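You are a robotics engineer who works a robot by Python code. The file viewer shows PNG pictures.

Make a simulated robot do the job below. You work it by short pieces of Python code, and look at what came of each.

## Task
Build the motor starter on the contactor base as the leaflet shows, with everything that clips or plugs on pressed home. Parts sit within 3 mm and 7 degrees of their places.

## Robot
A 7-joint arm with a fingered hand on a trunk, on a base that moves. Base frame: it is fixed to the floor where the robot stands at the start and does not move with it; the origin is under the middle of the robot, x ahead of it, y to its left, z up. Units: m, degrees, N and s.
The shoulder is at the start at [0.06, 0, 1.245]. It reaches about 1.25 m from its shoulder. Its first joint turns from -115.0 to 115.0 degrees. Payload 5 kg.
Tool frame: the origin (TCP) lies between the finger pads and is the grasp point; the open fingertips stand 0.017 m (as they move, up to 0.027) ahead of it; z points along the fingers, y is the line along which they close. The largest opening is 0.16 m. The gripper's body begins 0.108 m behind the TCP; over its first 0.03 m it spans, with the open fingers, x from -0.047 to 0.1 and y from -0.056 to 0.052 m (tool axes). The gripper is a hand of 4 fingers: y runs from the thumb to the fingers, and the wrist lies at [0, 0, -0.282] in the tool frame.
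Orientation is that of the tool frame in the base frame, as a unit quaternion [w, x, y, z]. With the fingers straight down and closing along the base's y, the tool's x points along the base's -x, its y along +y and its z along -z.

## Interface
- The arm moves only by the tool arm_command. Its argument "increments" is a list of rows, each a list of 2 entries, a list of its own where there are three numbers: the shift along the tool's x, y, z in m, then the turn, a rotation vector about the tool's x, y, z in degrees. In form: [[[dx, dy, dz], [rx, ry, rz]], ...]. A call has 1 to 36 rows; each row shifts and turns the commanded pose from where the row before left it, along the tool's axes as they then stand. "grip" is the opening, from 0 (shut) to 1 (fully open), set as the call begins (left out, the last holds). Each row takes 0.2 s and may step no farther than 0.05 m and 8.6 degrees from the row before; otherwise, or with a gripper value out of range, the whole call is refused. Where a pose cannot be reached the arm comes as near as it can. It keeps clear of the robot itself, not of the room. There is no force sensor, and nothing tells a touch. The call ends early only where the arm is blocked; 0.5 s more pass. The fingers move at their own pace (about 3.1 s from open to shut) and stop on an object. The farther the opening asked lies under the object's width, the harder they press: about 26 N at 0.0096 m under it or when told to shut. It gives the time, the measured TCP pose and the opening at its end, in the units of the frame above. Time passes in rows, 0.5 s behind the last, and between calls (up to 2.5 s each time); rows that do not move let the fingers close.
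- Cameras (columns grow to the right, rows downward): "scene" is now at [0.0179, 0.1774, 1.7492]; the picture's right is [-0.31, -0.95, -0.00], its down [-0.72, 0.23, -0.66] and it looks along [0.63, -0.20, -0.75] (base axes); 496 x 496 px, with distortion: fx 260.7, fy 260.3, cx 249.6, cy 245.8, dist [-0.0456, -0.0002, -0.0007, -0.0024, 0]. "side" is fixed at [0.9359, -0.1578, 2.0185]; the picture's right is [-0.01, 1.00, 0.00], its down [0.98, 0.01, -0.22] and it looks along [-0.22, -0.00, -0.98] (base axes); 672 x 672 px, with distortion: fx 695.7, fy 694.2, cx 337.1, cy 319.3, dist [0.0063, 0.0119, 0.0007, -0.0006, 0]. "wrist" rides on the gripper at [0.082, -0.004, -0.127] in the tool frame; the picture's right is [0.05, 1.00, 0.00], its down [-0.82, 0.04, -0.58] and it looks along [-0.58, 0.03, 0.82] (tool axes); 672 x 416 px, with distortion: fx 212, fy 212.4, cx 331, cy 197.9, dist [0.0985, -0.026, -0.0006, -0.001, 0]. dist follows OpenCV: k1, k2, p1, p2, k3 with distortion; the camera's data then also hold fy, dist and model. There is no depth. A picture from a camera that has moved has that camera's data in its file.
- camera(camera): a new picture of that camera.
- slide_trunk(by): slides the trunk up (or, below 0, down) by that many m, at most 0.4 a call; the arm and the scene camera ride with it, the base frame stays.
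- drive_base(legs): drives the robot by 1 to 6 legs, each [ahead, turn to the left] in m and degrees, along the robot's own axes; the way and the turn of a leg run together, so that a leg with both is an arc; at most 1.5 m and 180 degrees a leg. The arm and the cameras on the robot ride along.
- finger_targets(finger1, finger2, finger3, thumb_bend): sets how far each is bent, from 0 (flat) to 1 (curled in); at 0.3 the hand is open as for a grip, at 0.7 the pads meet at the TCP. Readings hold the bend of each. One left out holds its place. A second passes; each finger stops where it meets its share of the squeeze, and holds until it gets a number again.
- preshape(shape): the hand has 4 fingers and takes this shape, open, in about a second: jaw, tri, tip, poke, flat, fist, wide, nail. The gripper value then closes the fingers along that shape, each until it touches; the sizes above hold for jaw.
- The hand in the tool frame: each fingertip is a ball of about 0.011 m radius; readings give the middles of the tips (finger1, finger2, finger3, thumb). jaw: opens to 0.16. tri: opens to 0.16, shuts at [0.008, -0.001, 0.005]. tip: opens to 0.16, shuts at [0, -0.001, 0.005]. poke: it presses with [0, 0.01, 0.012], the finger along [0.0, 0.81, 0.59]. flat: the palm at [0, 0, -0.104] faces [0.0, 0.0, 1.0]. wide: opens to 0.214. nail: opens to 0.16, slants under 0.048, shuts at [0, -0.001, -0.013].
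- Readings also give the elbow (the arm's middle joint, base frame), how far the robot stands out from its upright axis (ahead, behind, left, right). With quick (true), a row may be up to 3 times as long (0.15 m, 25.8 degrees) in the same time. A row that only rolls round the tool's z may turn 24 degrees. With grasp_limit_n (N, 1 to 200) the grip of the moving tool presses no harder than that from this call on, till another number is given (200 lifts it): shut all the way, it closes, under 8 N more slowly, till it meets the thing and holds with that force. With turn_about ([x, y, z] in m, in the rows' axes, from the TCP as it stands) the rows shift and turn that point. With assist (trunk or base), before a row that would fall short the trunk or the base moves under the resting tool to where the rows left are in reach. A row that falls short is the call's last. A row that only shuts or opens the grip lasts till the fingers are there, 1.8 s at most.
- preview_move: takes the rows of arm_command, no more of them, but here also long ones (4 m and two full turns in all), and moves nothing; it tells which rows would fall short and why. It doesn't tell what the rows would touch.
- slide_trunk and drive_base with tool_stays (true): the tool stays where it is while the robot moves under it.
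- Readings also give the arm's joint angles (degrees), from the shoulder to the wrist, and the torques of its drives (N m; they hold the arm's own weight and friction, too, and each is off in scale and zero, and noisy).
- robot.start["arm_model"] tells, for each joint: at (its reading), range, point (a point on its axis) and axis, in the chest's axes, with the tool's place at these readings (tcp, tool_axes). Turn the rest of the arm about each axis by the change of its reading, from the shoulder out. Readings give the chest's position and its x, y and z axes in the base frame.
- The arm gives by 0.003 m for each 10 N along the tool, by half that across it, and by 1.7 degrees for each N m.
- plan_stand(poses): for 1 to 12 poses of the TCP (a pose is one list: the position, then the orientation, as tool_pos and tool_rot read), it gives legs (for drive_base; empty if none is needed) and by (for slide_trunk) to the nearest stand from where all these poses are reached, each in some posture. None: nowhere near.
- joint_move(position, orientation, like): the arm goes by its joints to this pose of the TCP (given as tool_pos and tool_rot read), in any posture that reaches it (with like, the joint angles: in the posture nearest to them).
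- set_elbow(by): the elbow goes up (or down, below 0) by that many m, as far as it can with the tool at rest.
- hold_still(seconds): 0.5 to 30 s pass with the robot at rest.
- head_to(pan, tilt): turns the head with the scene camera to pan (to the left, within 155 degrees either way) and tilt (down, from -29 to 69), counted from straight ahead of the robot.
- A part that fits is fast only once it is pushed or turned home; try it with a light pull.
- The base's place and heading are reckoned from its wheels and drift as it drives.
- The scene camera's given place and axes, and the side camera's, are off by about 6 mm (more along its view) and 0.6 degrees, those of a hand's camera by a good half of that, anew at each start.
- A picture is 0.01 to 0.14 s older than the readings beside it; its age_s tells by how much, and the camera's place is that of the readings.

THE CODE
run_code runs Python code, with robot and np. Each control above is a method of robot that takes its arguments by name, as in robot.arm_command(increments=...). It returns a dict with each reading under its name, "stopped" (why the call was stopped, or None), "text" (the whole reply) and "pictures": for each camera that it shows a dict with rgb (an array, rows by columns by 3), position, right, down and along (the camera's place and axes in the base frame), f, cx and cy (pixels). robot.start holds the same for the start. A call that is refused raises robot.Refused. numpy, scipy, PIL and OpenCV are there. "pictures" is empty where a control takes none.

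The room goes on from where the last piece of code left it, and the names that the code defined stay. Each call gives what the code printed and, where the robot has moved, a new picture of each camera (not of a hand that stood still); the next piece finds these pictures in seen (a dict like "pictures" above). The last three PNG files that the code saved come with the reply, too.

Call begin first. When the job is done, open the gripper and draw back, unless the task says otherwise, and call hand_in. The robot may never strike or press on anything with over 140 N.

Request:
begin()

```text
The code runs in /workdir/runs/start0.
t: 0.0
tool_pos: [0.3674, -0.5544, 1.1081]
tool_rot: [0.001, 0.001, 1.0, 0.0]
gripper_width: 0.1601
shape: jaw
bend: [0.3, 0.3, 0.3, 0.3]
fingertips: [[0.03, 0.09, 0.0071], [-0.0002, 0.0899, 0.0075], [-0.03, 0.09, 0.0069], [-0.0004, -0.0924, 0.0044]]
joint angles: [81.1, 29.3, 25.8, 105.5, -16.3, 48.8, -137.3]
joint torques: [-1.46, -36.52, 2.56, -11.94, 0.3, -0.01, -0.4]
elbow: [0.1232, -0.2713, 1.6605]
trunk travel left (down, up): [-0.6, 0.39]
robot x, y, heading: [-0.0004, -0.0024, 0.1]
stands out: [0.435, 0.31, 0.35, 0.663]
chest position: [0.0001, -0.0009, 1.2455]
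chest axes: [[1.0, 0.0, 0.0], [0.0, 1.0, 0.0002], [0.0, -0.0002, 1.0]]
head pan, tilt: [-18.2, 48.9]
at 0 s; pictures: scene, wrist, side
```

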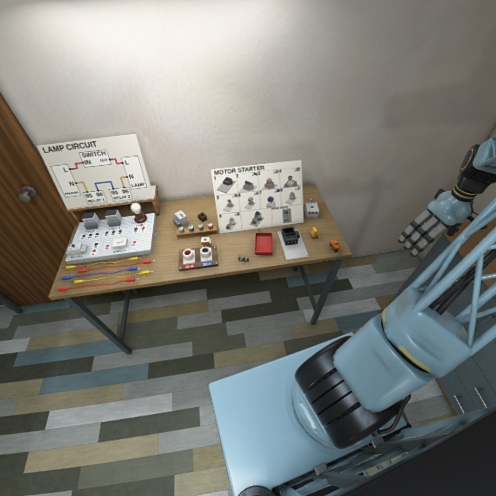

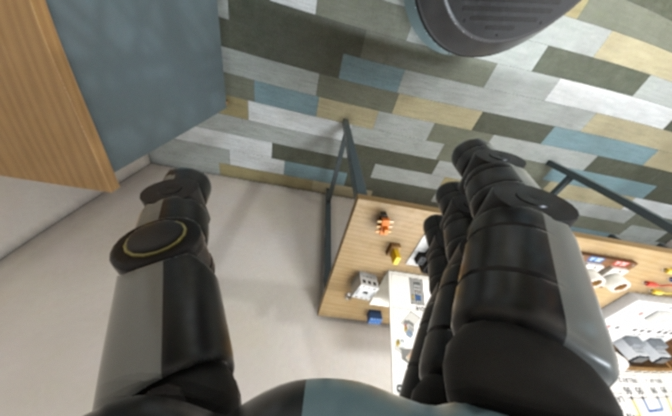

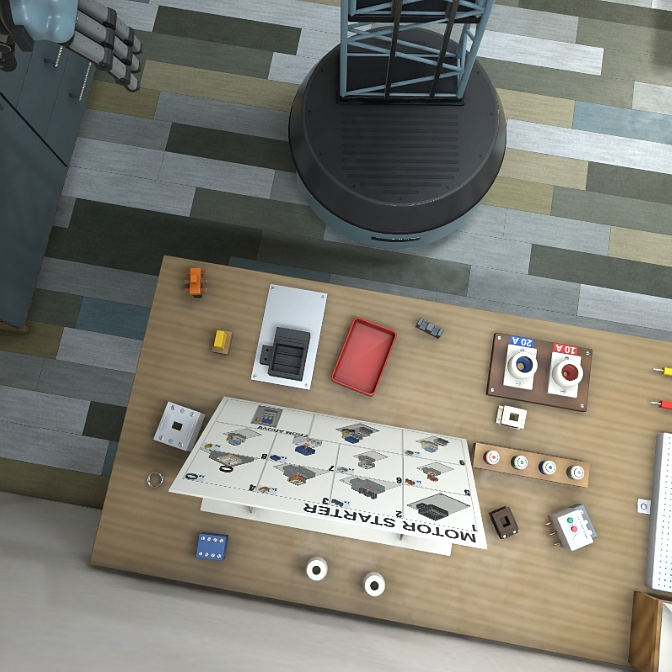

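```python
import numpy as np, cv2, os, json
from PIL import Image
print(os.getcwd())
print({k:(v if k not in('pictures',) else None) for k,v in robot.start.items()})
P=robot.start['pictures']
for k,v in P.items():
    print(k,{a:(b if a!='rgb' else b.shape) for a,b in v.items()})
def zoom(p,box,s,name):
    im=p['rgb'] if isinstance(p,dict) else p
    x0,y0,x1,y1=box
    c=im[y0:y1,x0:x1]
    c=cv2.resize(c,None,fx=s,fy=s,interpolation=cv2.INTER_CUBIC)
    Image.fromarray(c).save(name)
    return c
zoom(P['scene'],(160,150,360,290),6,'a.png')
c=zoom(P['side'],(140,380,500,570),4,'b.png'); Image.fromarray(c[::-1,::-1]).save('b.png')
c=zoom(P['side'],(140,250,620,610),3,'c.png'); Image.fromarray(c[::-1,::-1]).save('c.png')
```

```text
/workdir/runs/start0
{'stopped': None, 'text': 't: 0.0\ntool_pos: [0.3674, -0.5544, 1.1081]\ntool_rot: [0.001, 0.001, 1.0, 0.0]\ngripper_width: 0.1601\nshape: jaw\nbend: [0.3, 0.3, 0.3, 0.3]\nfingertips: [[0.03, 0.09, 0.0071], [-0.0002, 0.0899, 0.0075], [-0.03, 0.09, 0.0069], [-0.0004, -0.0924, 0.0044]]\njoint angles: [81.1, 29.3, 25.8, 105.5, -16.3, 48.8, -137.3]\njoint torques: [-1.46, -36.52, 2.56, -11.94, 0.3, -0.01, -0.4]\nelbow: [0.1232, -0.2713, 1.6605]\ntrunk travel left (down, up): [-0.6, 0.39]\nrobot x, y, heading: [-0.0004, -0.0024, 0.1]\nstands out: [0.435, 0.31, 0.35, 0.663]\nchest position: [0.0001, -0.0009, 1.2455]\nchest axes: [[1.0, 0.0, 0.0], [0.0, 1.0, 0.0002], [0.0, -0.0002, 1.0]]\nhead pan, tilt: [-18.2, 48.9]', 't': 0.0, 'tool_pos': [0.3674, -0.5544, 1.1081], 'tool_rot': [0.001, 0.001, 1.0, 0.0], 'gripper_width': 0.1601, 'shape': 'jaw', 'bend': [0.3, 0.3, 0.3, 0.3], 'fingertips': [[0.03, 0.09, 0.0071], [-0.0002, 0.0899, 0.0075], [-0.03, 0.09, 0.0069], [-0.0004, -0.0924, 0.0044]], 'joint angles': [81.1, 29.3, 25.8, 105.5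, -16.3, 48.8, -137.3], 'joint torques': [-1.46, -36.52, 2.56, -11.94, 0.3, -0.01, -0.4], 'elbow': [0.1232, -0.2713, 1.6605], 'trunk travel left (down, up)': [-0.6, 0.39], 'robot x, y, heading': [-0.0004, -0.0024, 0.1], 'stands out': [0.435, 0.31, 0.35, 0.663], 'chest position': [0.0001, -0.0009, 1.2455], 'chest axes': [[1.0, 0.0, 0.0], [0.0, 1.0, 0.0002], [0.0, -0.0002, 1.0]], 'head pan, tilt': [-18.2, 48.9], 'pictures': None, 'arm_model': {'at': [81.07, 29.29, 25.78, 105.49, -16.34, 48.85, -137.26], 'range': [[-112.0, 112.0], [-18.0, 155.0], [-147.0, 147.0], [2.0, 147.0], [-164.0, 164.0], [-115.0, 115.0], [-172.0, 172.0]], 'point': [[0.06, 0.0002, -0.0999], [0.06, 0.0002, 0.0001], [0.0713, -0.0721, 0.1307], [0.1217, -0.2716, 0.4165], [0.2066, -0.3815, 0.3508], [0.3668, -0.555, 0.1448], [0.3669, -0.555, 0.0748]], 'axis': [[0.0, -0.0002, -1.0], [0.9879, 0.1553, 0.0], [0.0759, -0.4831, 0.8723], [0.8307, 0.5145, 0.2126], [0.5112, -0.5537, -0.6573], [0.7351, 0.6779, 0.0007], [0.0012, -0.0002, -1.0]], 'slides': [False, False, False, False, False, False, False], 'tcp': [0.3671, -0.555, -0.1369], 'tool_axes': [[-1.0, 0.001, -0.0012], [0.001, 1.0, -0.0002], [0.0012, -0.0002, -1.0]]}}
scene {'position': array([0.0179, 0.1774, 1.7492]), 'right': array([-3.117e-01, -9.502e-01, -1.000e-04]), 'down': array([-0.7155,  0.2348, -0.6579]), 'along': array([ 0.6252, -0.205 , -0.7531]), 'f': 260.7, 'cx': 249.6, 'cy': 245.8, 'fy': 260.3, 'dist': array([-0.0456, -0.0002, -0.0007, -0.0024,  0.    ]), 'model': 'radial', 'age_s': 0.101, 'rgb': (496, 496, 3)}
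wrist {'position': array([ 0.2845, -0.5585,  1.2347]), 'right': array([-5.100e-02,  9.987e-01,  5.000e-04]), 'down': array([0.8156, 0.0413, 0.5771]), 'along': array([ 0.5764,  0.0298, -0.8166]), 'f': 212.0, 'cx': 331.0, 'cy': 197.9, 'fy': 212.4, 'dist': array([ 0.0985, -0.026 , -0.0006, -0.001 ,  0.    ]), 'model': 'radial', 'age_s': 0.09, 'rgb': (416, 672, 3)}
side {'position': array([ 0.9359, -0.1578,  2.0185]), 'right': array([-0.0088,  1.    ,  0.    ]), 'down': array([ 0.9765,  0.0086, -0.2152]), 'along': array([-0.2152, -0.0019, -0.9766]), 'f': 695.7, 'cx': 337.1, 'cy': 319.3, 'fy': 694.2, 'dist': array([ 0.0063,  0.0119,  0.0007, -0.0006,  0.    ]), 'model': 'radial', 'age_s': 0.118, 'rgb': (672, 672, 3)}
at 0 s; pictures: a.png, b.png, c.png
```

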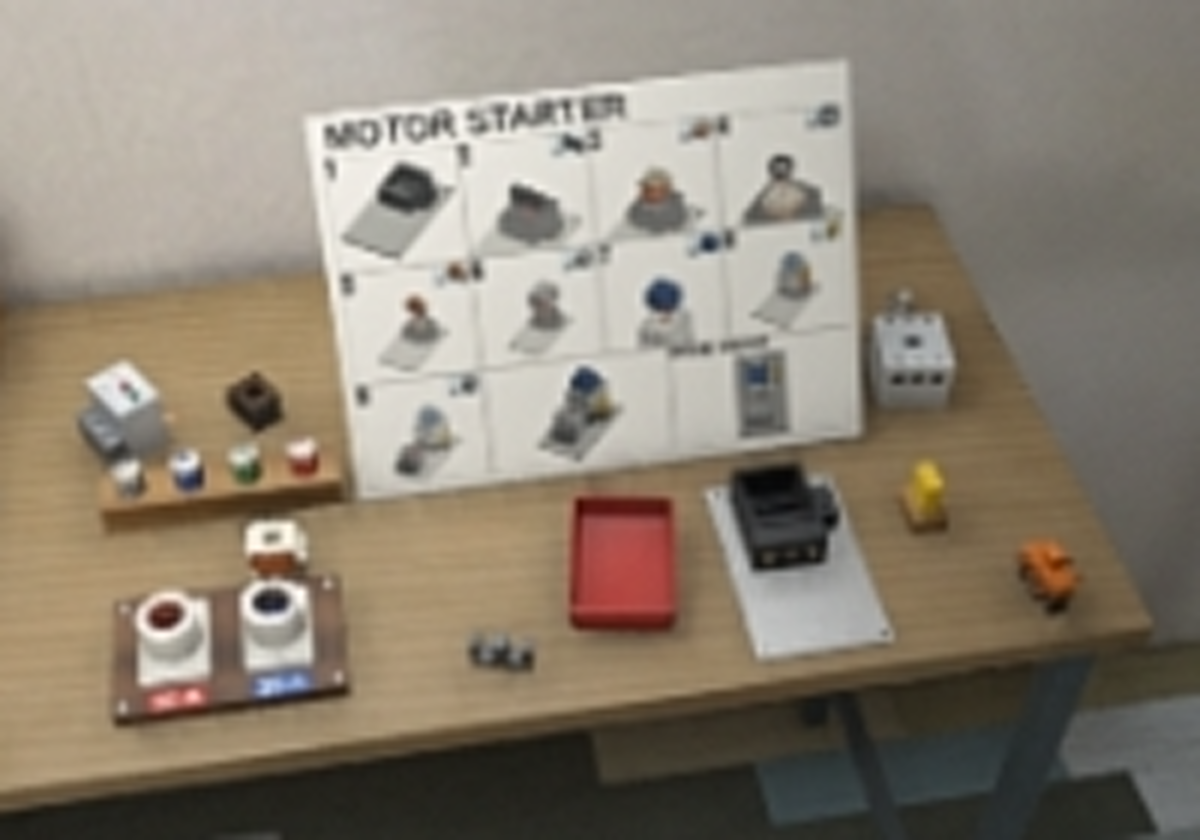

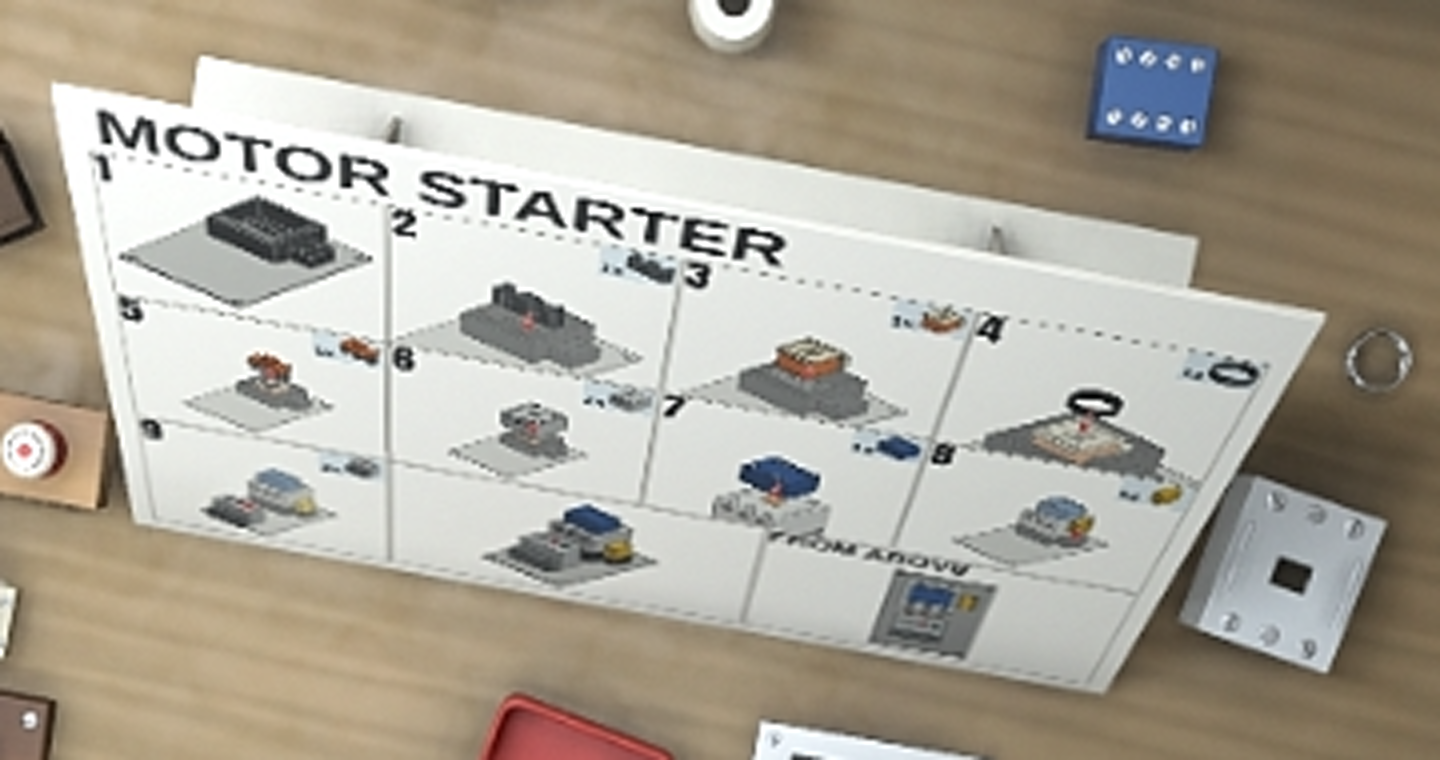

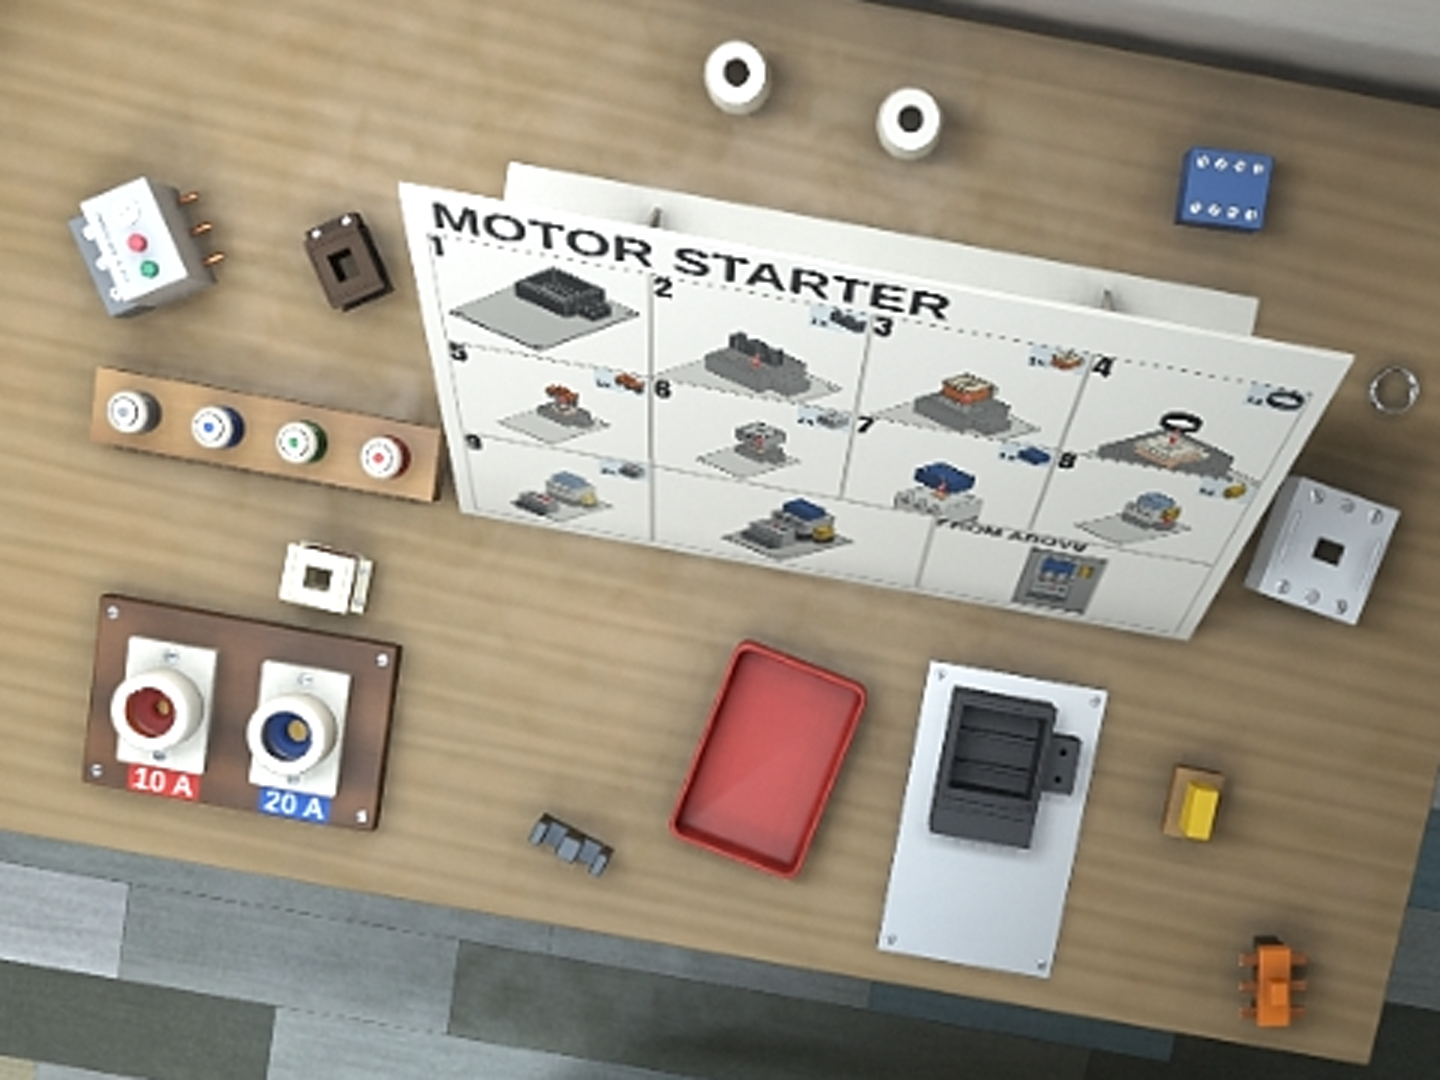

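```python
from scipy.spatial.transform import Rotation as Rot
from scipy.optimize import least_squares
np.set_printoptions(precision=4,suppress=True,linewidth=160)
def Kd(p): 
    return np.array([[p['f'],0,p['cx']],[0,p.get('fy',p['f']),p['cy']],[0,0,1.]]),np.array(p['dist'],float)
def Rc(p):
    M=np.array([p['right'],p['down'],p['along']],float).T
    u,s,v=np.linalg.svd(M); return u@v
def ray(p,uv):
    K,d=Kd(p)
    uv=np.array(uv,float).reshape(-1,1,2)
    x=cv2.undistortPointsIter(uv,K,d,None,None,(cv2.TERM_CRITERIA_COUNT|cv2.TERM_CRITERIA_EPS,100,1e-10)).reshape(-1,2)
    v=np.c_[x,np.ones(len(x))]@Rc(p).T
    v/=np.linalg.norm(v,axis=1)[:,None]
    return v if len(v)>1 else v[0]
def proj(p,X):
    X=np.array(X,float); one=X.ndim==1
    X=X.reshape(-1,3)
    c=(X-p['position'])@Rc(p)
    K,d=Kd(p)
    x=c[:,0]/c[:,2];y=c[:,1]/c[:,2];r2=x*x+y*y
    k=1+d[0]*r2+d[1]*r2*r2+d[4]*r2**3
    xd=x*k+2*d[2]*x*y+d[3]*(r2+2*x*x); yd=y*k+d[2]*(r2+2*y*y)+2*d[3]*x*y
    o=np.c_[K[0,0]*xd+K[0,2],K[1,1]*yd+K[1,2]]
    return o[0] if one else o
def onz(p,uv,z):
    v=ray(p,uv); o=np.array(p['position'])
    if v.ndim==1: return o+v*(z-o[2])/v[2]
    return o+v*((z-o[2])/v[:,2])[:,None]
def tri(*obs):
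    A=np.zeros((3,3));b=np.zeros(3)
    for p,uv in obs:
        v=ray(p,uv);M=np.eye(3)-np.outer(v,v);A+=M;b+=M@p['position']
    X=np.linalg.solve(A,b)
    return X,[np.round(proj(p,X)-uv,1) for p,uv in obs]
S0=P['side'];C0=P['scene'];W0=P['wrist']
def cs(u,v): return (140+ (1440-u)/3-0.5,250+(1080-v)/3-0.5)
def ca(u,v): return (160+u/6-0.5,150+v/6-0.5)
for n,a,b in [('plate fl',(758,659),(879,947)),('plate fr',(895,638),(1048,977)),('plate bl',(706,490),(931,660)),('table fr',(1150,628),(1368,1063)),('leaf tl',(307,115),(399,182)),('leaf tr',(848,60),(1354,355)),('leaf br',(864,435),(1189,639)),('leaf bl',(358,499),(461,511)),('fuseboard fl',(115,720),(83,780))]:
    print(n,tri((C0,ca(*a)),(S0,cs(*b))))
```

```text
plate fl (array([ 0.6338, -0.1839,  0.861 ]), [array([-1.3,  0. ]), array([-3. , -1.3])])
plate fr (array([ 0.6171, -0.2823,  0.8662]), [array([-1.8,  0.1]), array([-4., -2.])])
plate bl (array([ 0.7997, -0.2105,  0.8659]), [array([-1.2,  0. ]), array([-3.1, -1.3])])
table fr (array([ 0.5666, -0.4679,  0.8645]), [array([-1.6,  0.2]), array([-3.4, -2. ])])
leaf tl (array([1.0264, 0.0272, 1.1142]), [array([-0.2, -0. ]), array([-0.8, -0.3])])
leaf tr (array([ 0.959 , -0.3718,  1.1237]), [array([-0.9,  0.1]), array([-2.8, -1.2])])
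leaf br (array([ 0.8125, -0.3526,  0.8717]), [array([-1.4,  0.1]), array([-3.7, -1.7])])
leaf bl (array([0.8798, 0.0497, 0.8614]), [array([-0.7, -0.1]), array([-1.9, -0.6])])
fuseboard fl (array([0.7275, 0.2654, 0.8579]), [array([-1.4, -0.2]), array([-3.5, -0.7])])
at 0 s; pictures: none, as the robot has not moved
```

```python
import pickle
LOG=[]   # all wrist pictures with poses
st={'r':robot.start}
def q2R(q): return Rot.from_quat([q[1],q[2],q[3],q[0]]).as_matrix()
def R2q(R):
    q=Rot.from_matrix(R).as_quat(); return [float(q[3]),float(q[0]),float(q[1]),float(q[2])]
def pose(r=None):
    r=r or st['r']; return np.array(r['tool_pos'],float),q2R(r['tool_rot'])
RD=np.array([[-1,0,0],[0,1,0],[0,0,-1.]])
def Rz(a): return Rot.from_euler('z',a,degrees=True).as_matrix()
def Ry(a): return Rot.from_euler('y',a,degrees=True).as_matrix()
def Rx(a): return Rot.from_euler('x',a,degrees=True).as_matrix()
def down(yaw=0,pitch=0,roll=0):
    # pitch>0: fingers lean toward tool -x (away from the camera side); roll about tool x
    return Rz(yaw)@RD@Ry(-pitch)@Rx(roll)
def rows_between(p0,R0,p1,R1,step=0.04,astep=7,nmin=1):
    rv=Rot.from_matrix(R0.T@R1).as_rotvec()
    n=int(max(nmin,np.ceil(np.linalg.norm(p1-p0)/step-1e-9),np.ceil(np.degrees(np.linalg.norm(rv))/astep-1e-9)))
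    rows=[];R=R0.copy();dR=Rot.from_rotvec(rv/n).as_matrix()
    for i in range(n):
        rows.append([[float(a) for a in R.T@((p1-p0)/n)],[float(a) for a in np.degrees(rv/n)]]);R=R@dR
    return rows
def brief(r):
    p,R=pose(r)
    print('t',r['t'],'pos',p,'z',R[:,2].round(3),'yaw %.1f'%np.degrees(np.arctan2(-R[0,1],R[1,1])),'w',r['gripper_width'],'stop',r['stopped'],'q',r['joint angles'])
def upd(r,v=True):
    st['r']=r
    if v: brief(r)
    return r
def move(p1=None,R1=None,step=0.04,astep=7,v=True,frm=None,**kw):
    p0,R0=frm or pose()
    p1=p0 if p1 is None else np.array(p1,float); R1=R0 if R1 is None else R1
    rows=rows_between(p0,R0,p1,R1,step,astep)
    for i in range(0,len(rows),36):
        r=robot.arm_command(increments=rows[i:i+36],**kw); upd(r,False)
        if r['stopped']: break
    st['aim']=(p1,R1)
    if v:
        brief(r); p,R=pose(); print('  err mm',((p-p1)*1000).round(1),'deg',np.degrees(Rot.from_matrix(R@R1.T).as_rotvec()).round(2))
    return r
def prev(p1,R1):
    p0,R0=pose()
    rows=rows_between(p0,R0,np.array(p1,float),R1,0.1,15)
    r=robot.preview_move(increments=rows); print(r['text']); return r
def snap(cam='wrist',tag=None):
    r=robot.camera(camera=cam); p=r['pictures'][cam]
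    p=dict(p); p['tool']=pose(r) if 'tool_pos' in r else pose(); p['tag']=tag; p['cam']=cam; p['tips']=r.get('fingertips',st['r']['fingertips'])
    LOG.append(p); p['i']=len(LOG)-1
    return p
prev([0.52,-0.25,1.15],down(-9.4))
r=move([0.52,-0.25,1.15],down(-9.4))
print(r['text']); print(r['pictures'].keys())
r=robot.camera(camera='wrist'); print(r.keys()); print(r['text'])
```

```text
every row is in reach
fingertips at the last pose, as now bent (base frame): [[0.504, -0.157, 1.143], [0.534, -0.162, 1.143], [0.564, -0.167, 1.143], [0.505, -0.341, 1.146]]
t 2.3 pos [ 0.518  -0.2496  1.1495] z [-0.    -0.006 -1.   ] yaw -9.3 w 0.1601 stop None q [55.4, 15.4, 30.8, 120.5, -11.3, 46.7, -98.3]
  err mm [-2.   0.4 -0.5] deg [-0.34  0.03  0.11]
t: 2.3
tool_pos: [0.518, -0.2496, 1.1495]
tool_rot: [0.0, 0.081, 0.997, -0.003]
gripper_width: 0.1601
shape: jaw
bend: [0.3, 0.3, 0.3, 0.3]
fingertips: [[0.0301, 0.0906, 0.0069], [0.0001, 0.0897, 0.0063], [-0.0302, 0.0908, 0.0059], [-0.0004, -0.0924, 0.0044]]
joint angles: [55.4, 15.4, 30.8, 120.5, -11.3, 46.7, -98.3]
joint torques: [-2.22, -28.7, 1.71, -12.59, 0.24, 0.02, -0.31]
elbow: [0.172, -0.126, 1.7154]
joints allow a turn about the tool's z of: [290.0, -120.0]
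trunk travel left (down, up): [-0.6, 0.39]
robot x, y, heading: [-0.0004, -0.0024, 0.1]
stands out: [0.583, 0.31, 0.35, 0.358]
chest position: [0.0003, -0.0013, 1.2455]
chest axes: [[1.0, -0.0001, -0.0002], [0.0001, 1.0, 0.0005], [0.0002, -0.0005, 1.0]]
head pan, tilt: [-18.2, 48.9]
dict_keys([])
dict_keys(['stopped', 'text', 'taken', 'pictures'])
taken
at 2 s; pictures: scene, wrist, side
```

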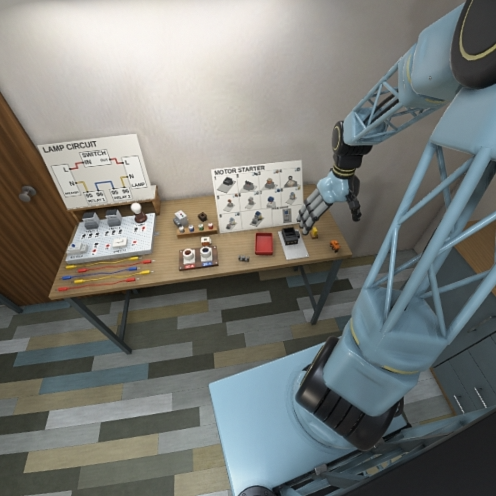

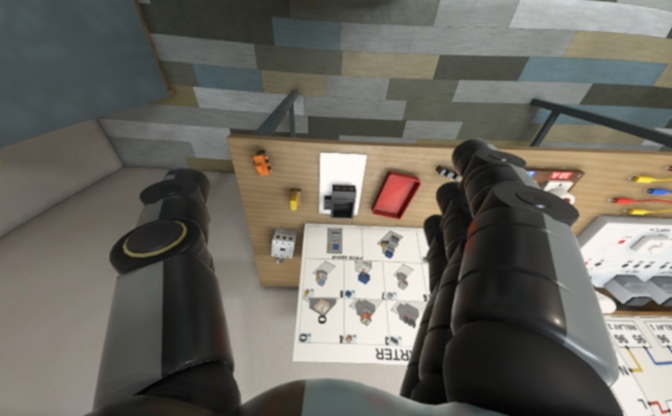

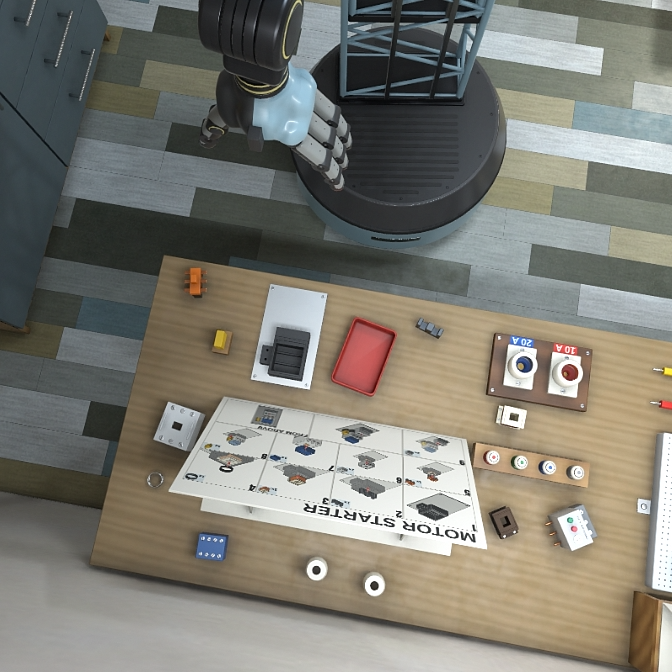

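```python
r=upd(robot.drive_base(legs=[[0.17,0]])); print(r['text'])
# leaflet frame
Lbl=np.array([0.880,0.050,0.863]);Lbr=np.array([0.8125,-0.3526,0.863]);Ltl=np.array([1.026,0.027,1.118])
lu=(Lbr-Lbl);LW=np.linalg.norm(lu);lu/=LW; lv=Ltl-Lbl;LH=np.linalg.norm(lv);lv/=LH; ln=np.cross(lu,lv);print(LW,LH,ln)
def L(a,b,c=0): return Lbl+lu*a+lv*b+ln*c
tgt=L(0.2,0.17,0.13);print(tgt)
prev(tgt,down(-9.4,25))
```

```text
t 4.2 pos [ 0.6901 -0.2475  1.1507] z [ 0.002 -0.002 -1.   ] yaw -9.2 w 0.1601 stop None q [55.7, 15.4, 30.9, 120.4, -11.0, 46.7, -98.7]
t: 4.2
tool_pos: [0.6901, -0.2475, 1.1507]
tool_rot: [0.001, 0.08, 0.997, -0.001]
gripper_width: 0.1601
shape: jaw
bend: [0.3, 0.3, 0.3, 0.3]
fingertips: [[0.0301, 0.0906, 0.0069], [0.0001, 0.0897, 0.0063], [-0.0302, 0.0908, 0.0059], [-0.0004, -0.0924, 0.0044]]
joint angles: [55.7, 15.4, 30.9, 120.4, -11.0, 46.7, -98.7]
joint torques: [-1.19, -27.27, 1.6, -12.35, 0.3, -0.15, -0.52]
elbow: [0.3473, -0.1237, 1.7164]
trunk travel left (down, up): [-0.6, 0.39]
robot x, y, heading: [0.1698, 0.0017, 0.2]
stands out: [0.581, 0.31, 0.35, 0.358]
chest position: [0.174, -0.0001, 1.2455]
chest axes: [[1.0, 0.0023, 0.0002], [-0.0023, 1.0, 0.0], [-0.0002, 0.0, 1.0]]
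head pan, tilt: [-18.2, 48.8]
0.40821931605449546 0.2947371710524481 [-0.8533  0.1431  0.5014]
[ 0.8202 -0.1419  1.0753]
every row is in reach
fingertips at the last pose, as now bent (base frame): [[0.812, -0.049, 1.056], [0.839, -0.054, 1.069], [0.865, -0.058, 1.081], [0.808, -0.233, 1.071]]
at 4 s; pictures: scene, wrist, side
```

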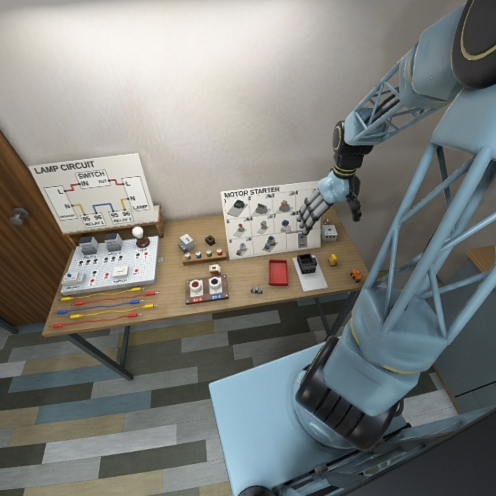

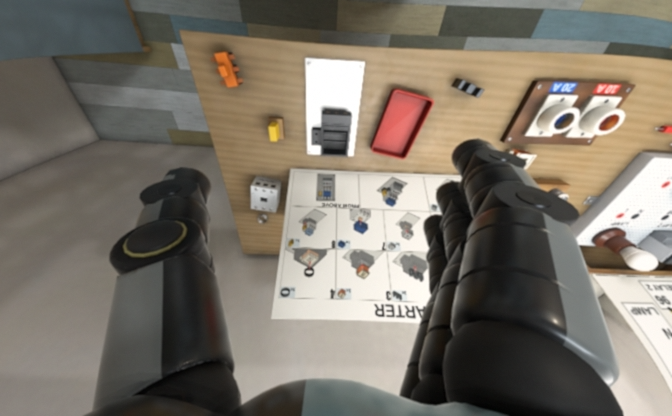

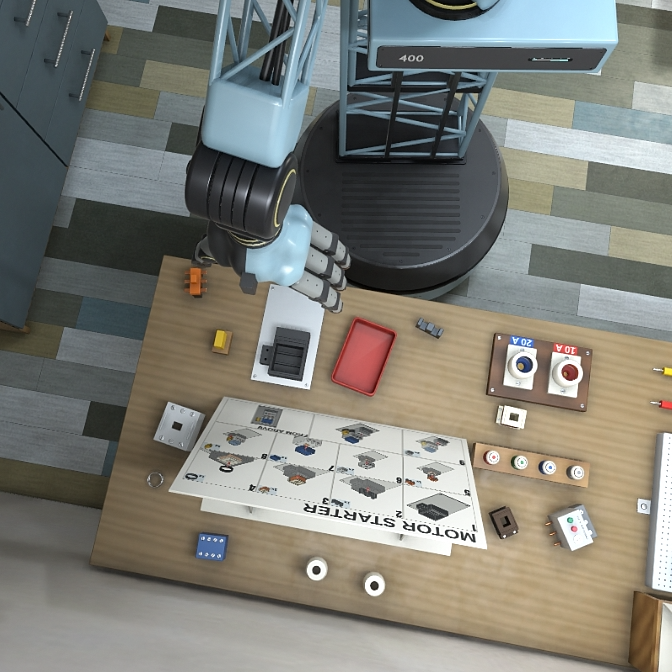

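```python
def rect(p,O,u,v,w,h,res,interp=cv2.INTER_CUBIC):
    # image of plane: columns along u, rows along -v; O = lower-left corner
    W,H=int(round(w/res)),int(round(h/res))
    a,b=np.meshgrid((np.arange(W)+.5)*res,(H-np.arange(H)-.5)*res)
    X=O+a[...,None]*u+b[...,None]*v
    uv=proj(p,X.reshape(-1,3)).reshape(H,W,2).astype(np.float32)
    return cv2.remap(p['rgb'],uv[...,0],uv[...,1],interp)
def save(im,n): Image.fromarray(np.ascontiguousarray(im)).save(n)
move(L(0.2,0.22,0.11),down(-9.4,50))
a=snap(tag='leaf'); 
save(rect(a,L(-0.02,-0.02),lu,lv,0.45,0.34,0.0003),'a.png')
```

```text
t 6.4 pos [ 0.861  -0.1479  1.107 ] z [ 0.753 -0.126 -0.646] yaw -9.5 w 0.1601 stop None q [29.0, 21.1, 15.1, 136.9, -1.1, -26.8, -96.6]
  err mm [-1.   0.8 -1.5] deg [ 0.02  0.26 -0.1 ]
at 6 s; pictures: scene, wrist, side, a.png
```

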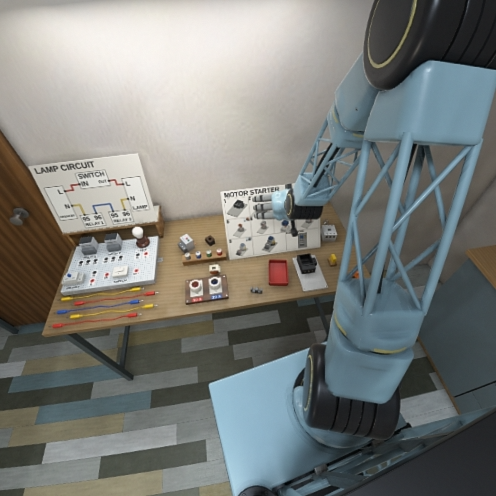

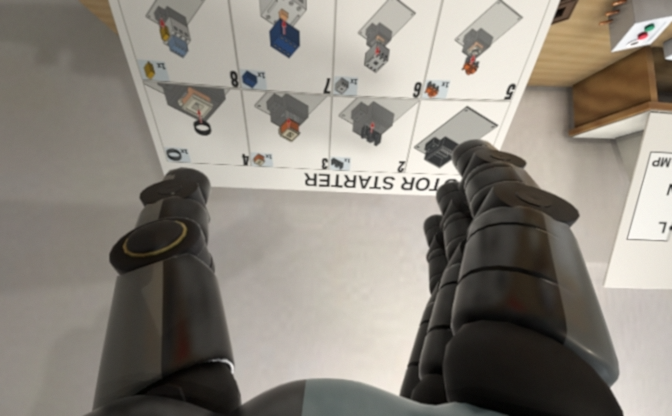

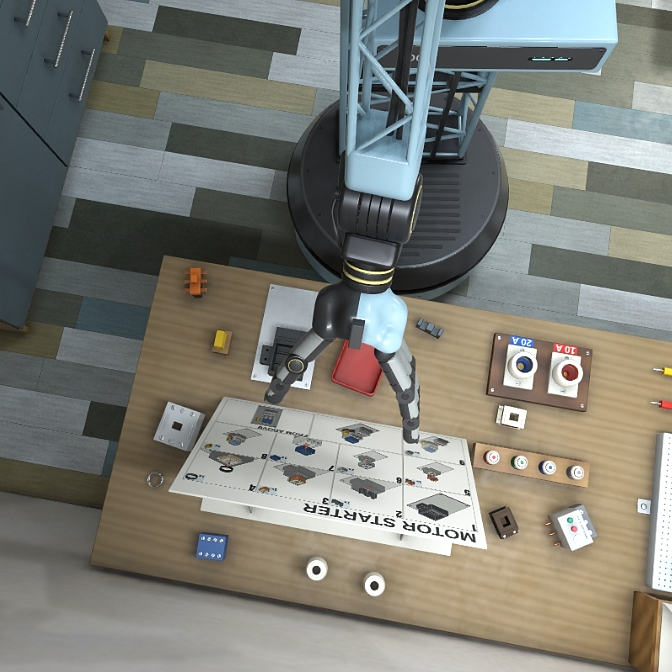

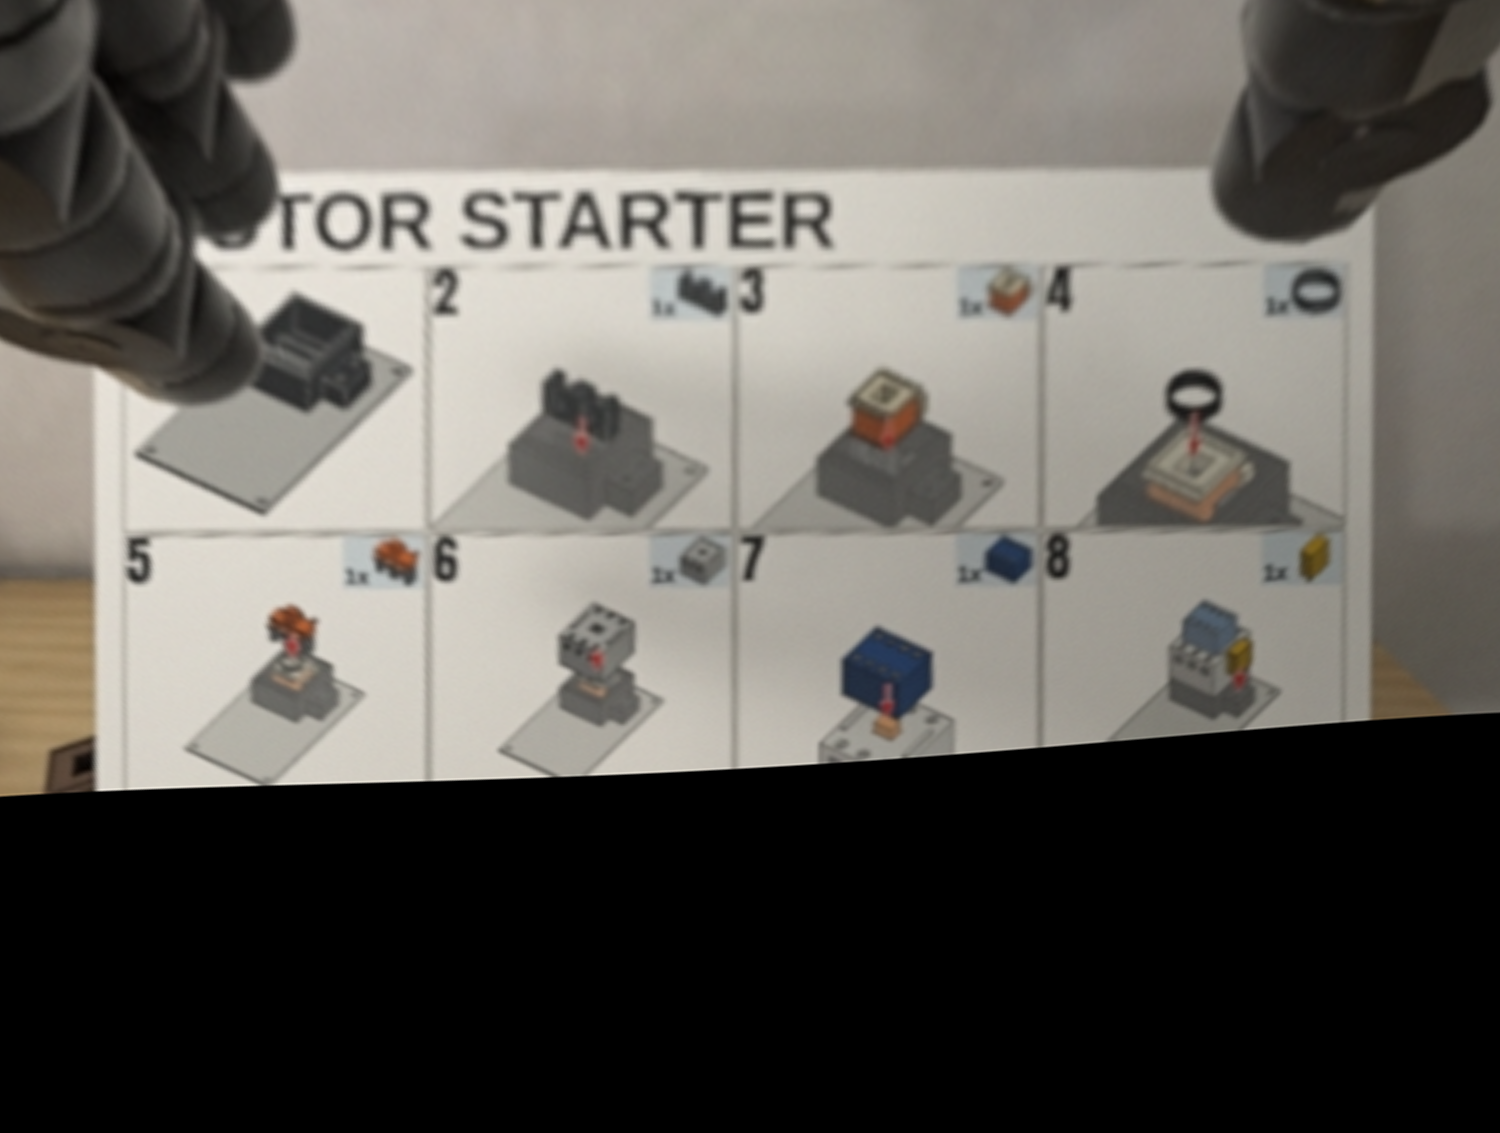

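```python
LV=[a]
for (x,y,c) in [(0.1,0.25,0.06),(0.3,0.25,0.06),(0.3,0.17,0.06),(0.1,0.17,0.06),(0.1,0.09,0.06),(0.3,0.09,0.06)]:
    move(L(x,y,c),down(-9.4,50)); LV.append(snap(tag='leaf'))
ims=[rect(p,L(-0.02,-0.02,-0.015),lu,lv,0.45,0.34,0.0006) for p in LV[1:]]
save(np.vstack([np.hstack(ims[0:2]),np.hstack([ims[3],ims[2]]),np.hstack(ims[4:6])]),'a.png')
```

```text
t 7.4 pos [ 0.9361 -0.0601  1.109 ] z [ 0.758 -0.128 -0.639] yaw -9.5 w 0.1601 stop None q [10.4, 24.6, 8.5, 128.9, 18.6, -24.7, -105.4]
  err mm [-0.  -0.6 -0.4] deg [-0.13 -0.24 -0.15]
t 9.1 pos [ 0.9064 -0.2554  1.1103] z [ 0.752 -0.124 -0.647] yaw -9.3 w 0.1601 stop None q [44.6, 27.2, 21.8, 126.0, -16.1, -19.8, -92.5]
  err mm [3.4 1.4 0.9] deg [-0.07  0.32  0.12]
t 10.2 pos [ 0.8625 -0.2505  1.0397] z [ 0.756 -0.122 -0.643] yaw -9.1 w 0.1601 stop None q [43.8, 32.7, 18.4, 132.0, -14.9, -31.3, -97.0]
  err mm [-0.9  0.1 -0.5] deg [-0.04  0.01  0.26]
t 11.9 pos [ 0.8976 -0.0536  1.0396] z [ 0.756 -0.126 -0.643] yaw -9.4 w 0.1601 stop None q [16.1, 31.2, 15.4, 134.5, 17.2, -36.6, -105.9]
  err mm [ 1.1 -0.3 -0.6] deg [-0.05  0.01  0.01]
t 12.9 pos [ 0.8569 -0.0483  0.9728] z [ 0.757 -0.123 -0.642] yaw -9.2 w 0.1601 stop None q [16.7, 39.5, 15.7, 138.7, 13.5, -48.8, -103.5]
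  err mm [ 0.  -1.2  1.8] deg [-0.   -0.1   0.16]
t 14.4 pos [ 0.8204 -0.2443  0.9683] z [ 0.758 -0.124 -0.64 ] yaw -9.5 w 0.1601 stop None q [39.8, 39.7, 11.2, 136.1, -17.1, -43.3, -96.8]
  err mm [-3.4  0.  -2.7] deg [ 0.24 -0.22 -0.1 ]
at 14 s; pictures: scene, wrist, side, a.png
```

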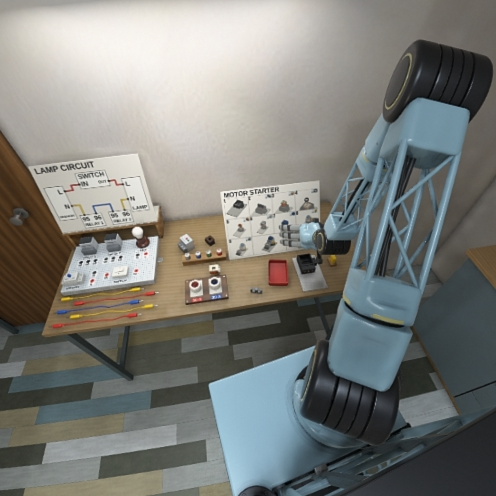

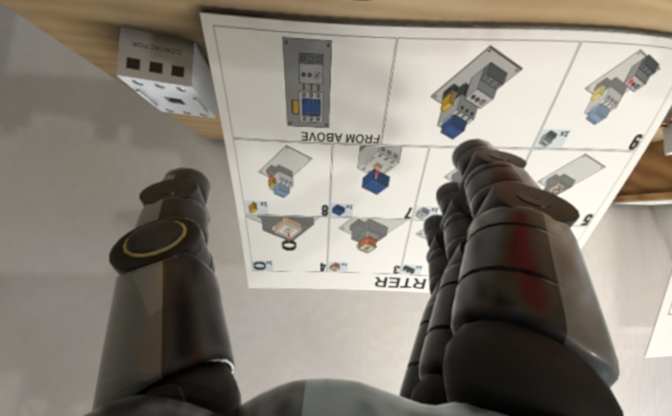

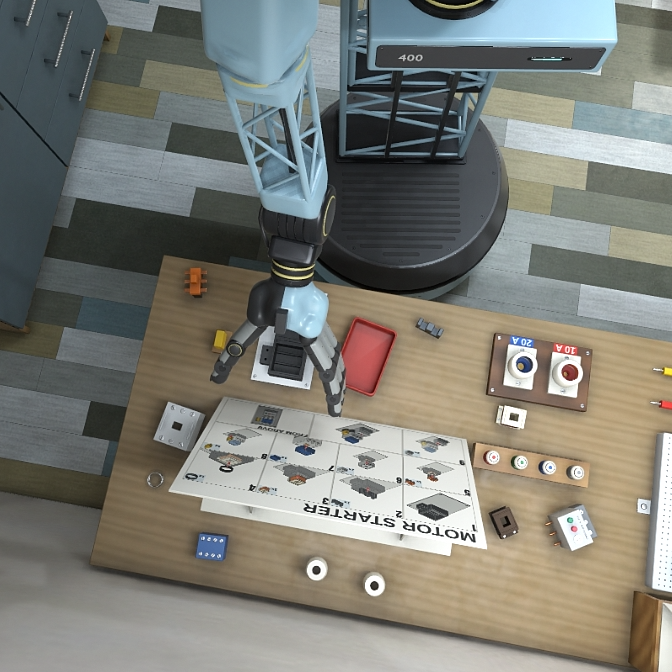

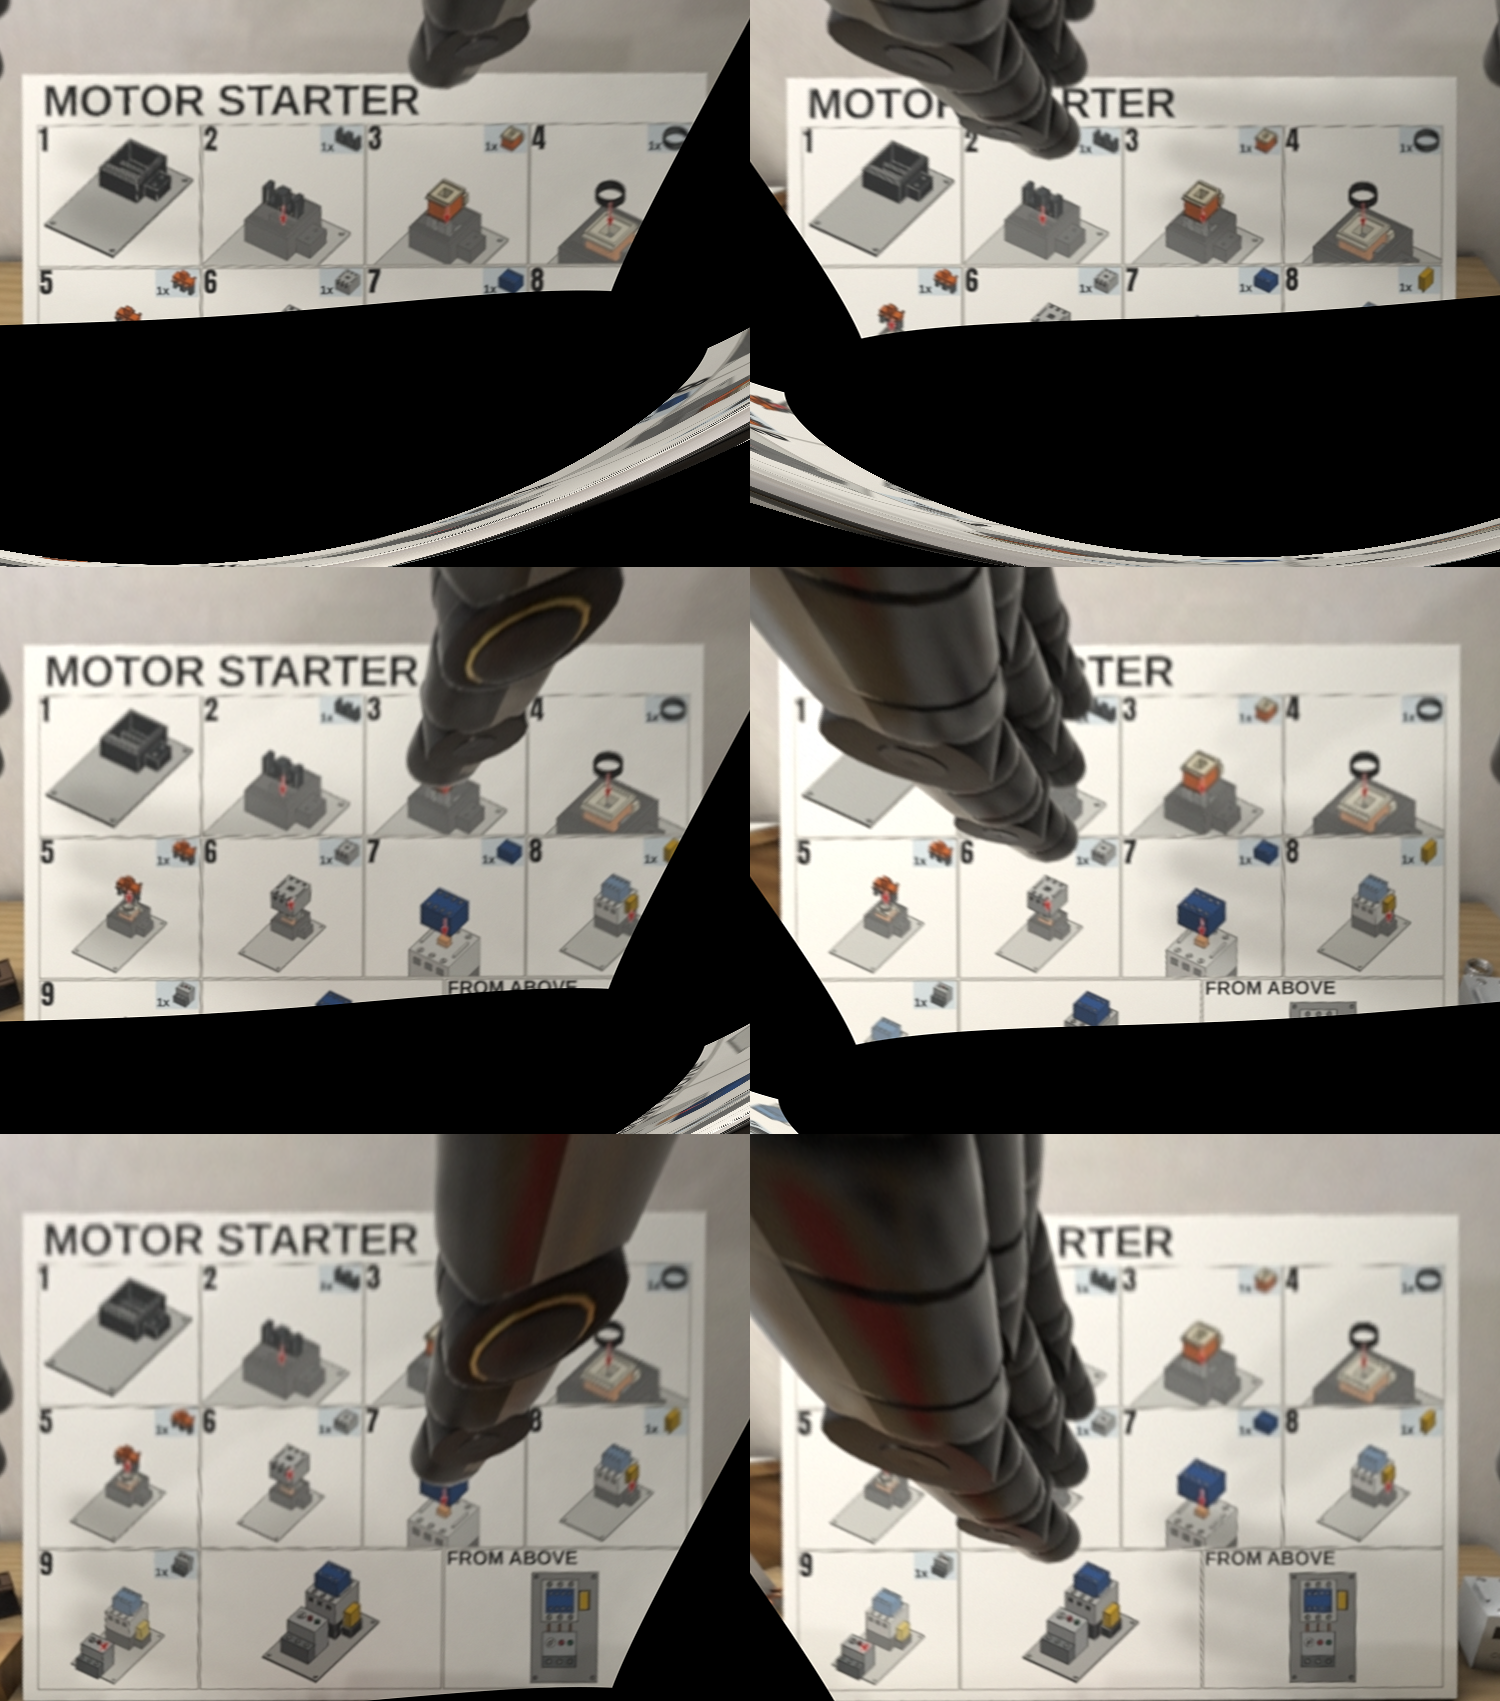

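```python
def sharp(im,s=2.5,k=1.2):
    f=im.astype(np.float32); return np.clip(f+k*(f-cv2.GaussianBlur(f,(0,0),s)),0,255).astype(np.uint8)
def panel(p,x,y,w=0.1,h=0.09,res=0.00013): return sharp(rect(p,L(x,y,-0.013),lu,lv,w,h,res),6,1.0)
save(np.vstack([np.hstack([panel(LV[1],0.003,0.16),panel(LV[1],0.1,0.16)]),np.hstack([panel(LV[2],0.2,0.16),panel(LV[2],0.3,0.16)])]),'a.png')
save(np.vstack([np.hstack([panel(LV[4],0.003,0.073),panel(LV[4],0.1,0.073)]),np.hstack([panel(LV[3],0.2,0.073),panel(LV[3],0.3,0.073)])]),'b.png')
save(np.vstack([np.hstack([panel(LV[5],0.003,-0.014),panel(LV[5],0.125,-0.014)]),np.hstack([panel(LV[6],0.125,-0.014),panel(LV[6],0.275,-0.014)])]),'c.png')
```

```text
at 14 s; pictures: a.png, b.png, c.png
```

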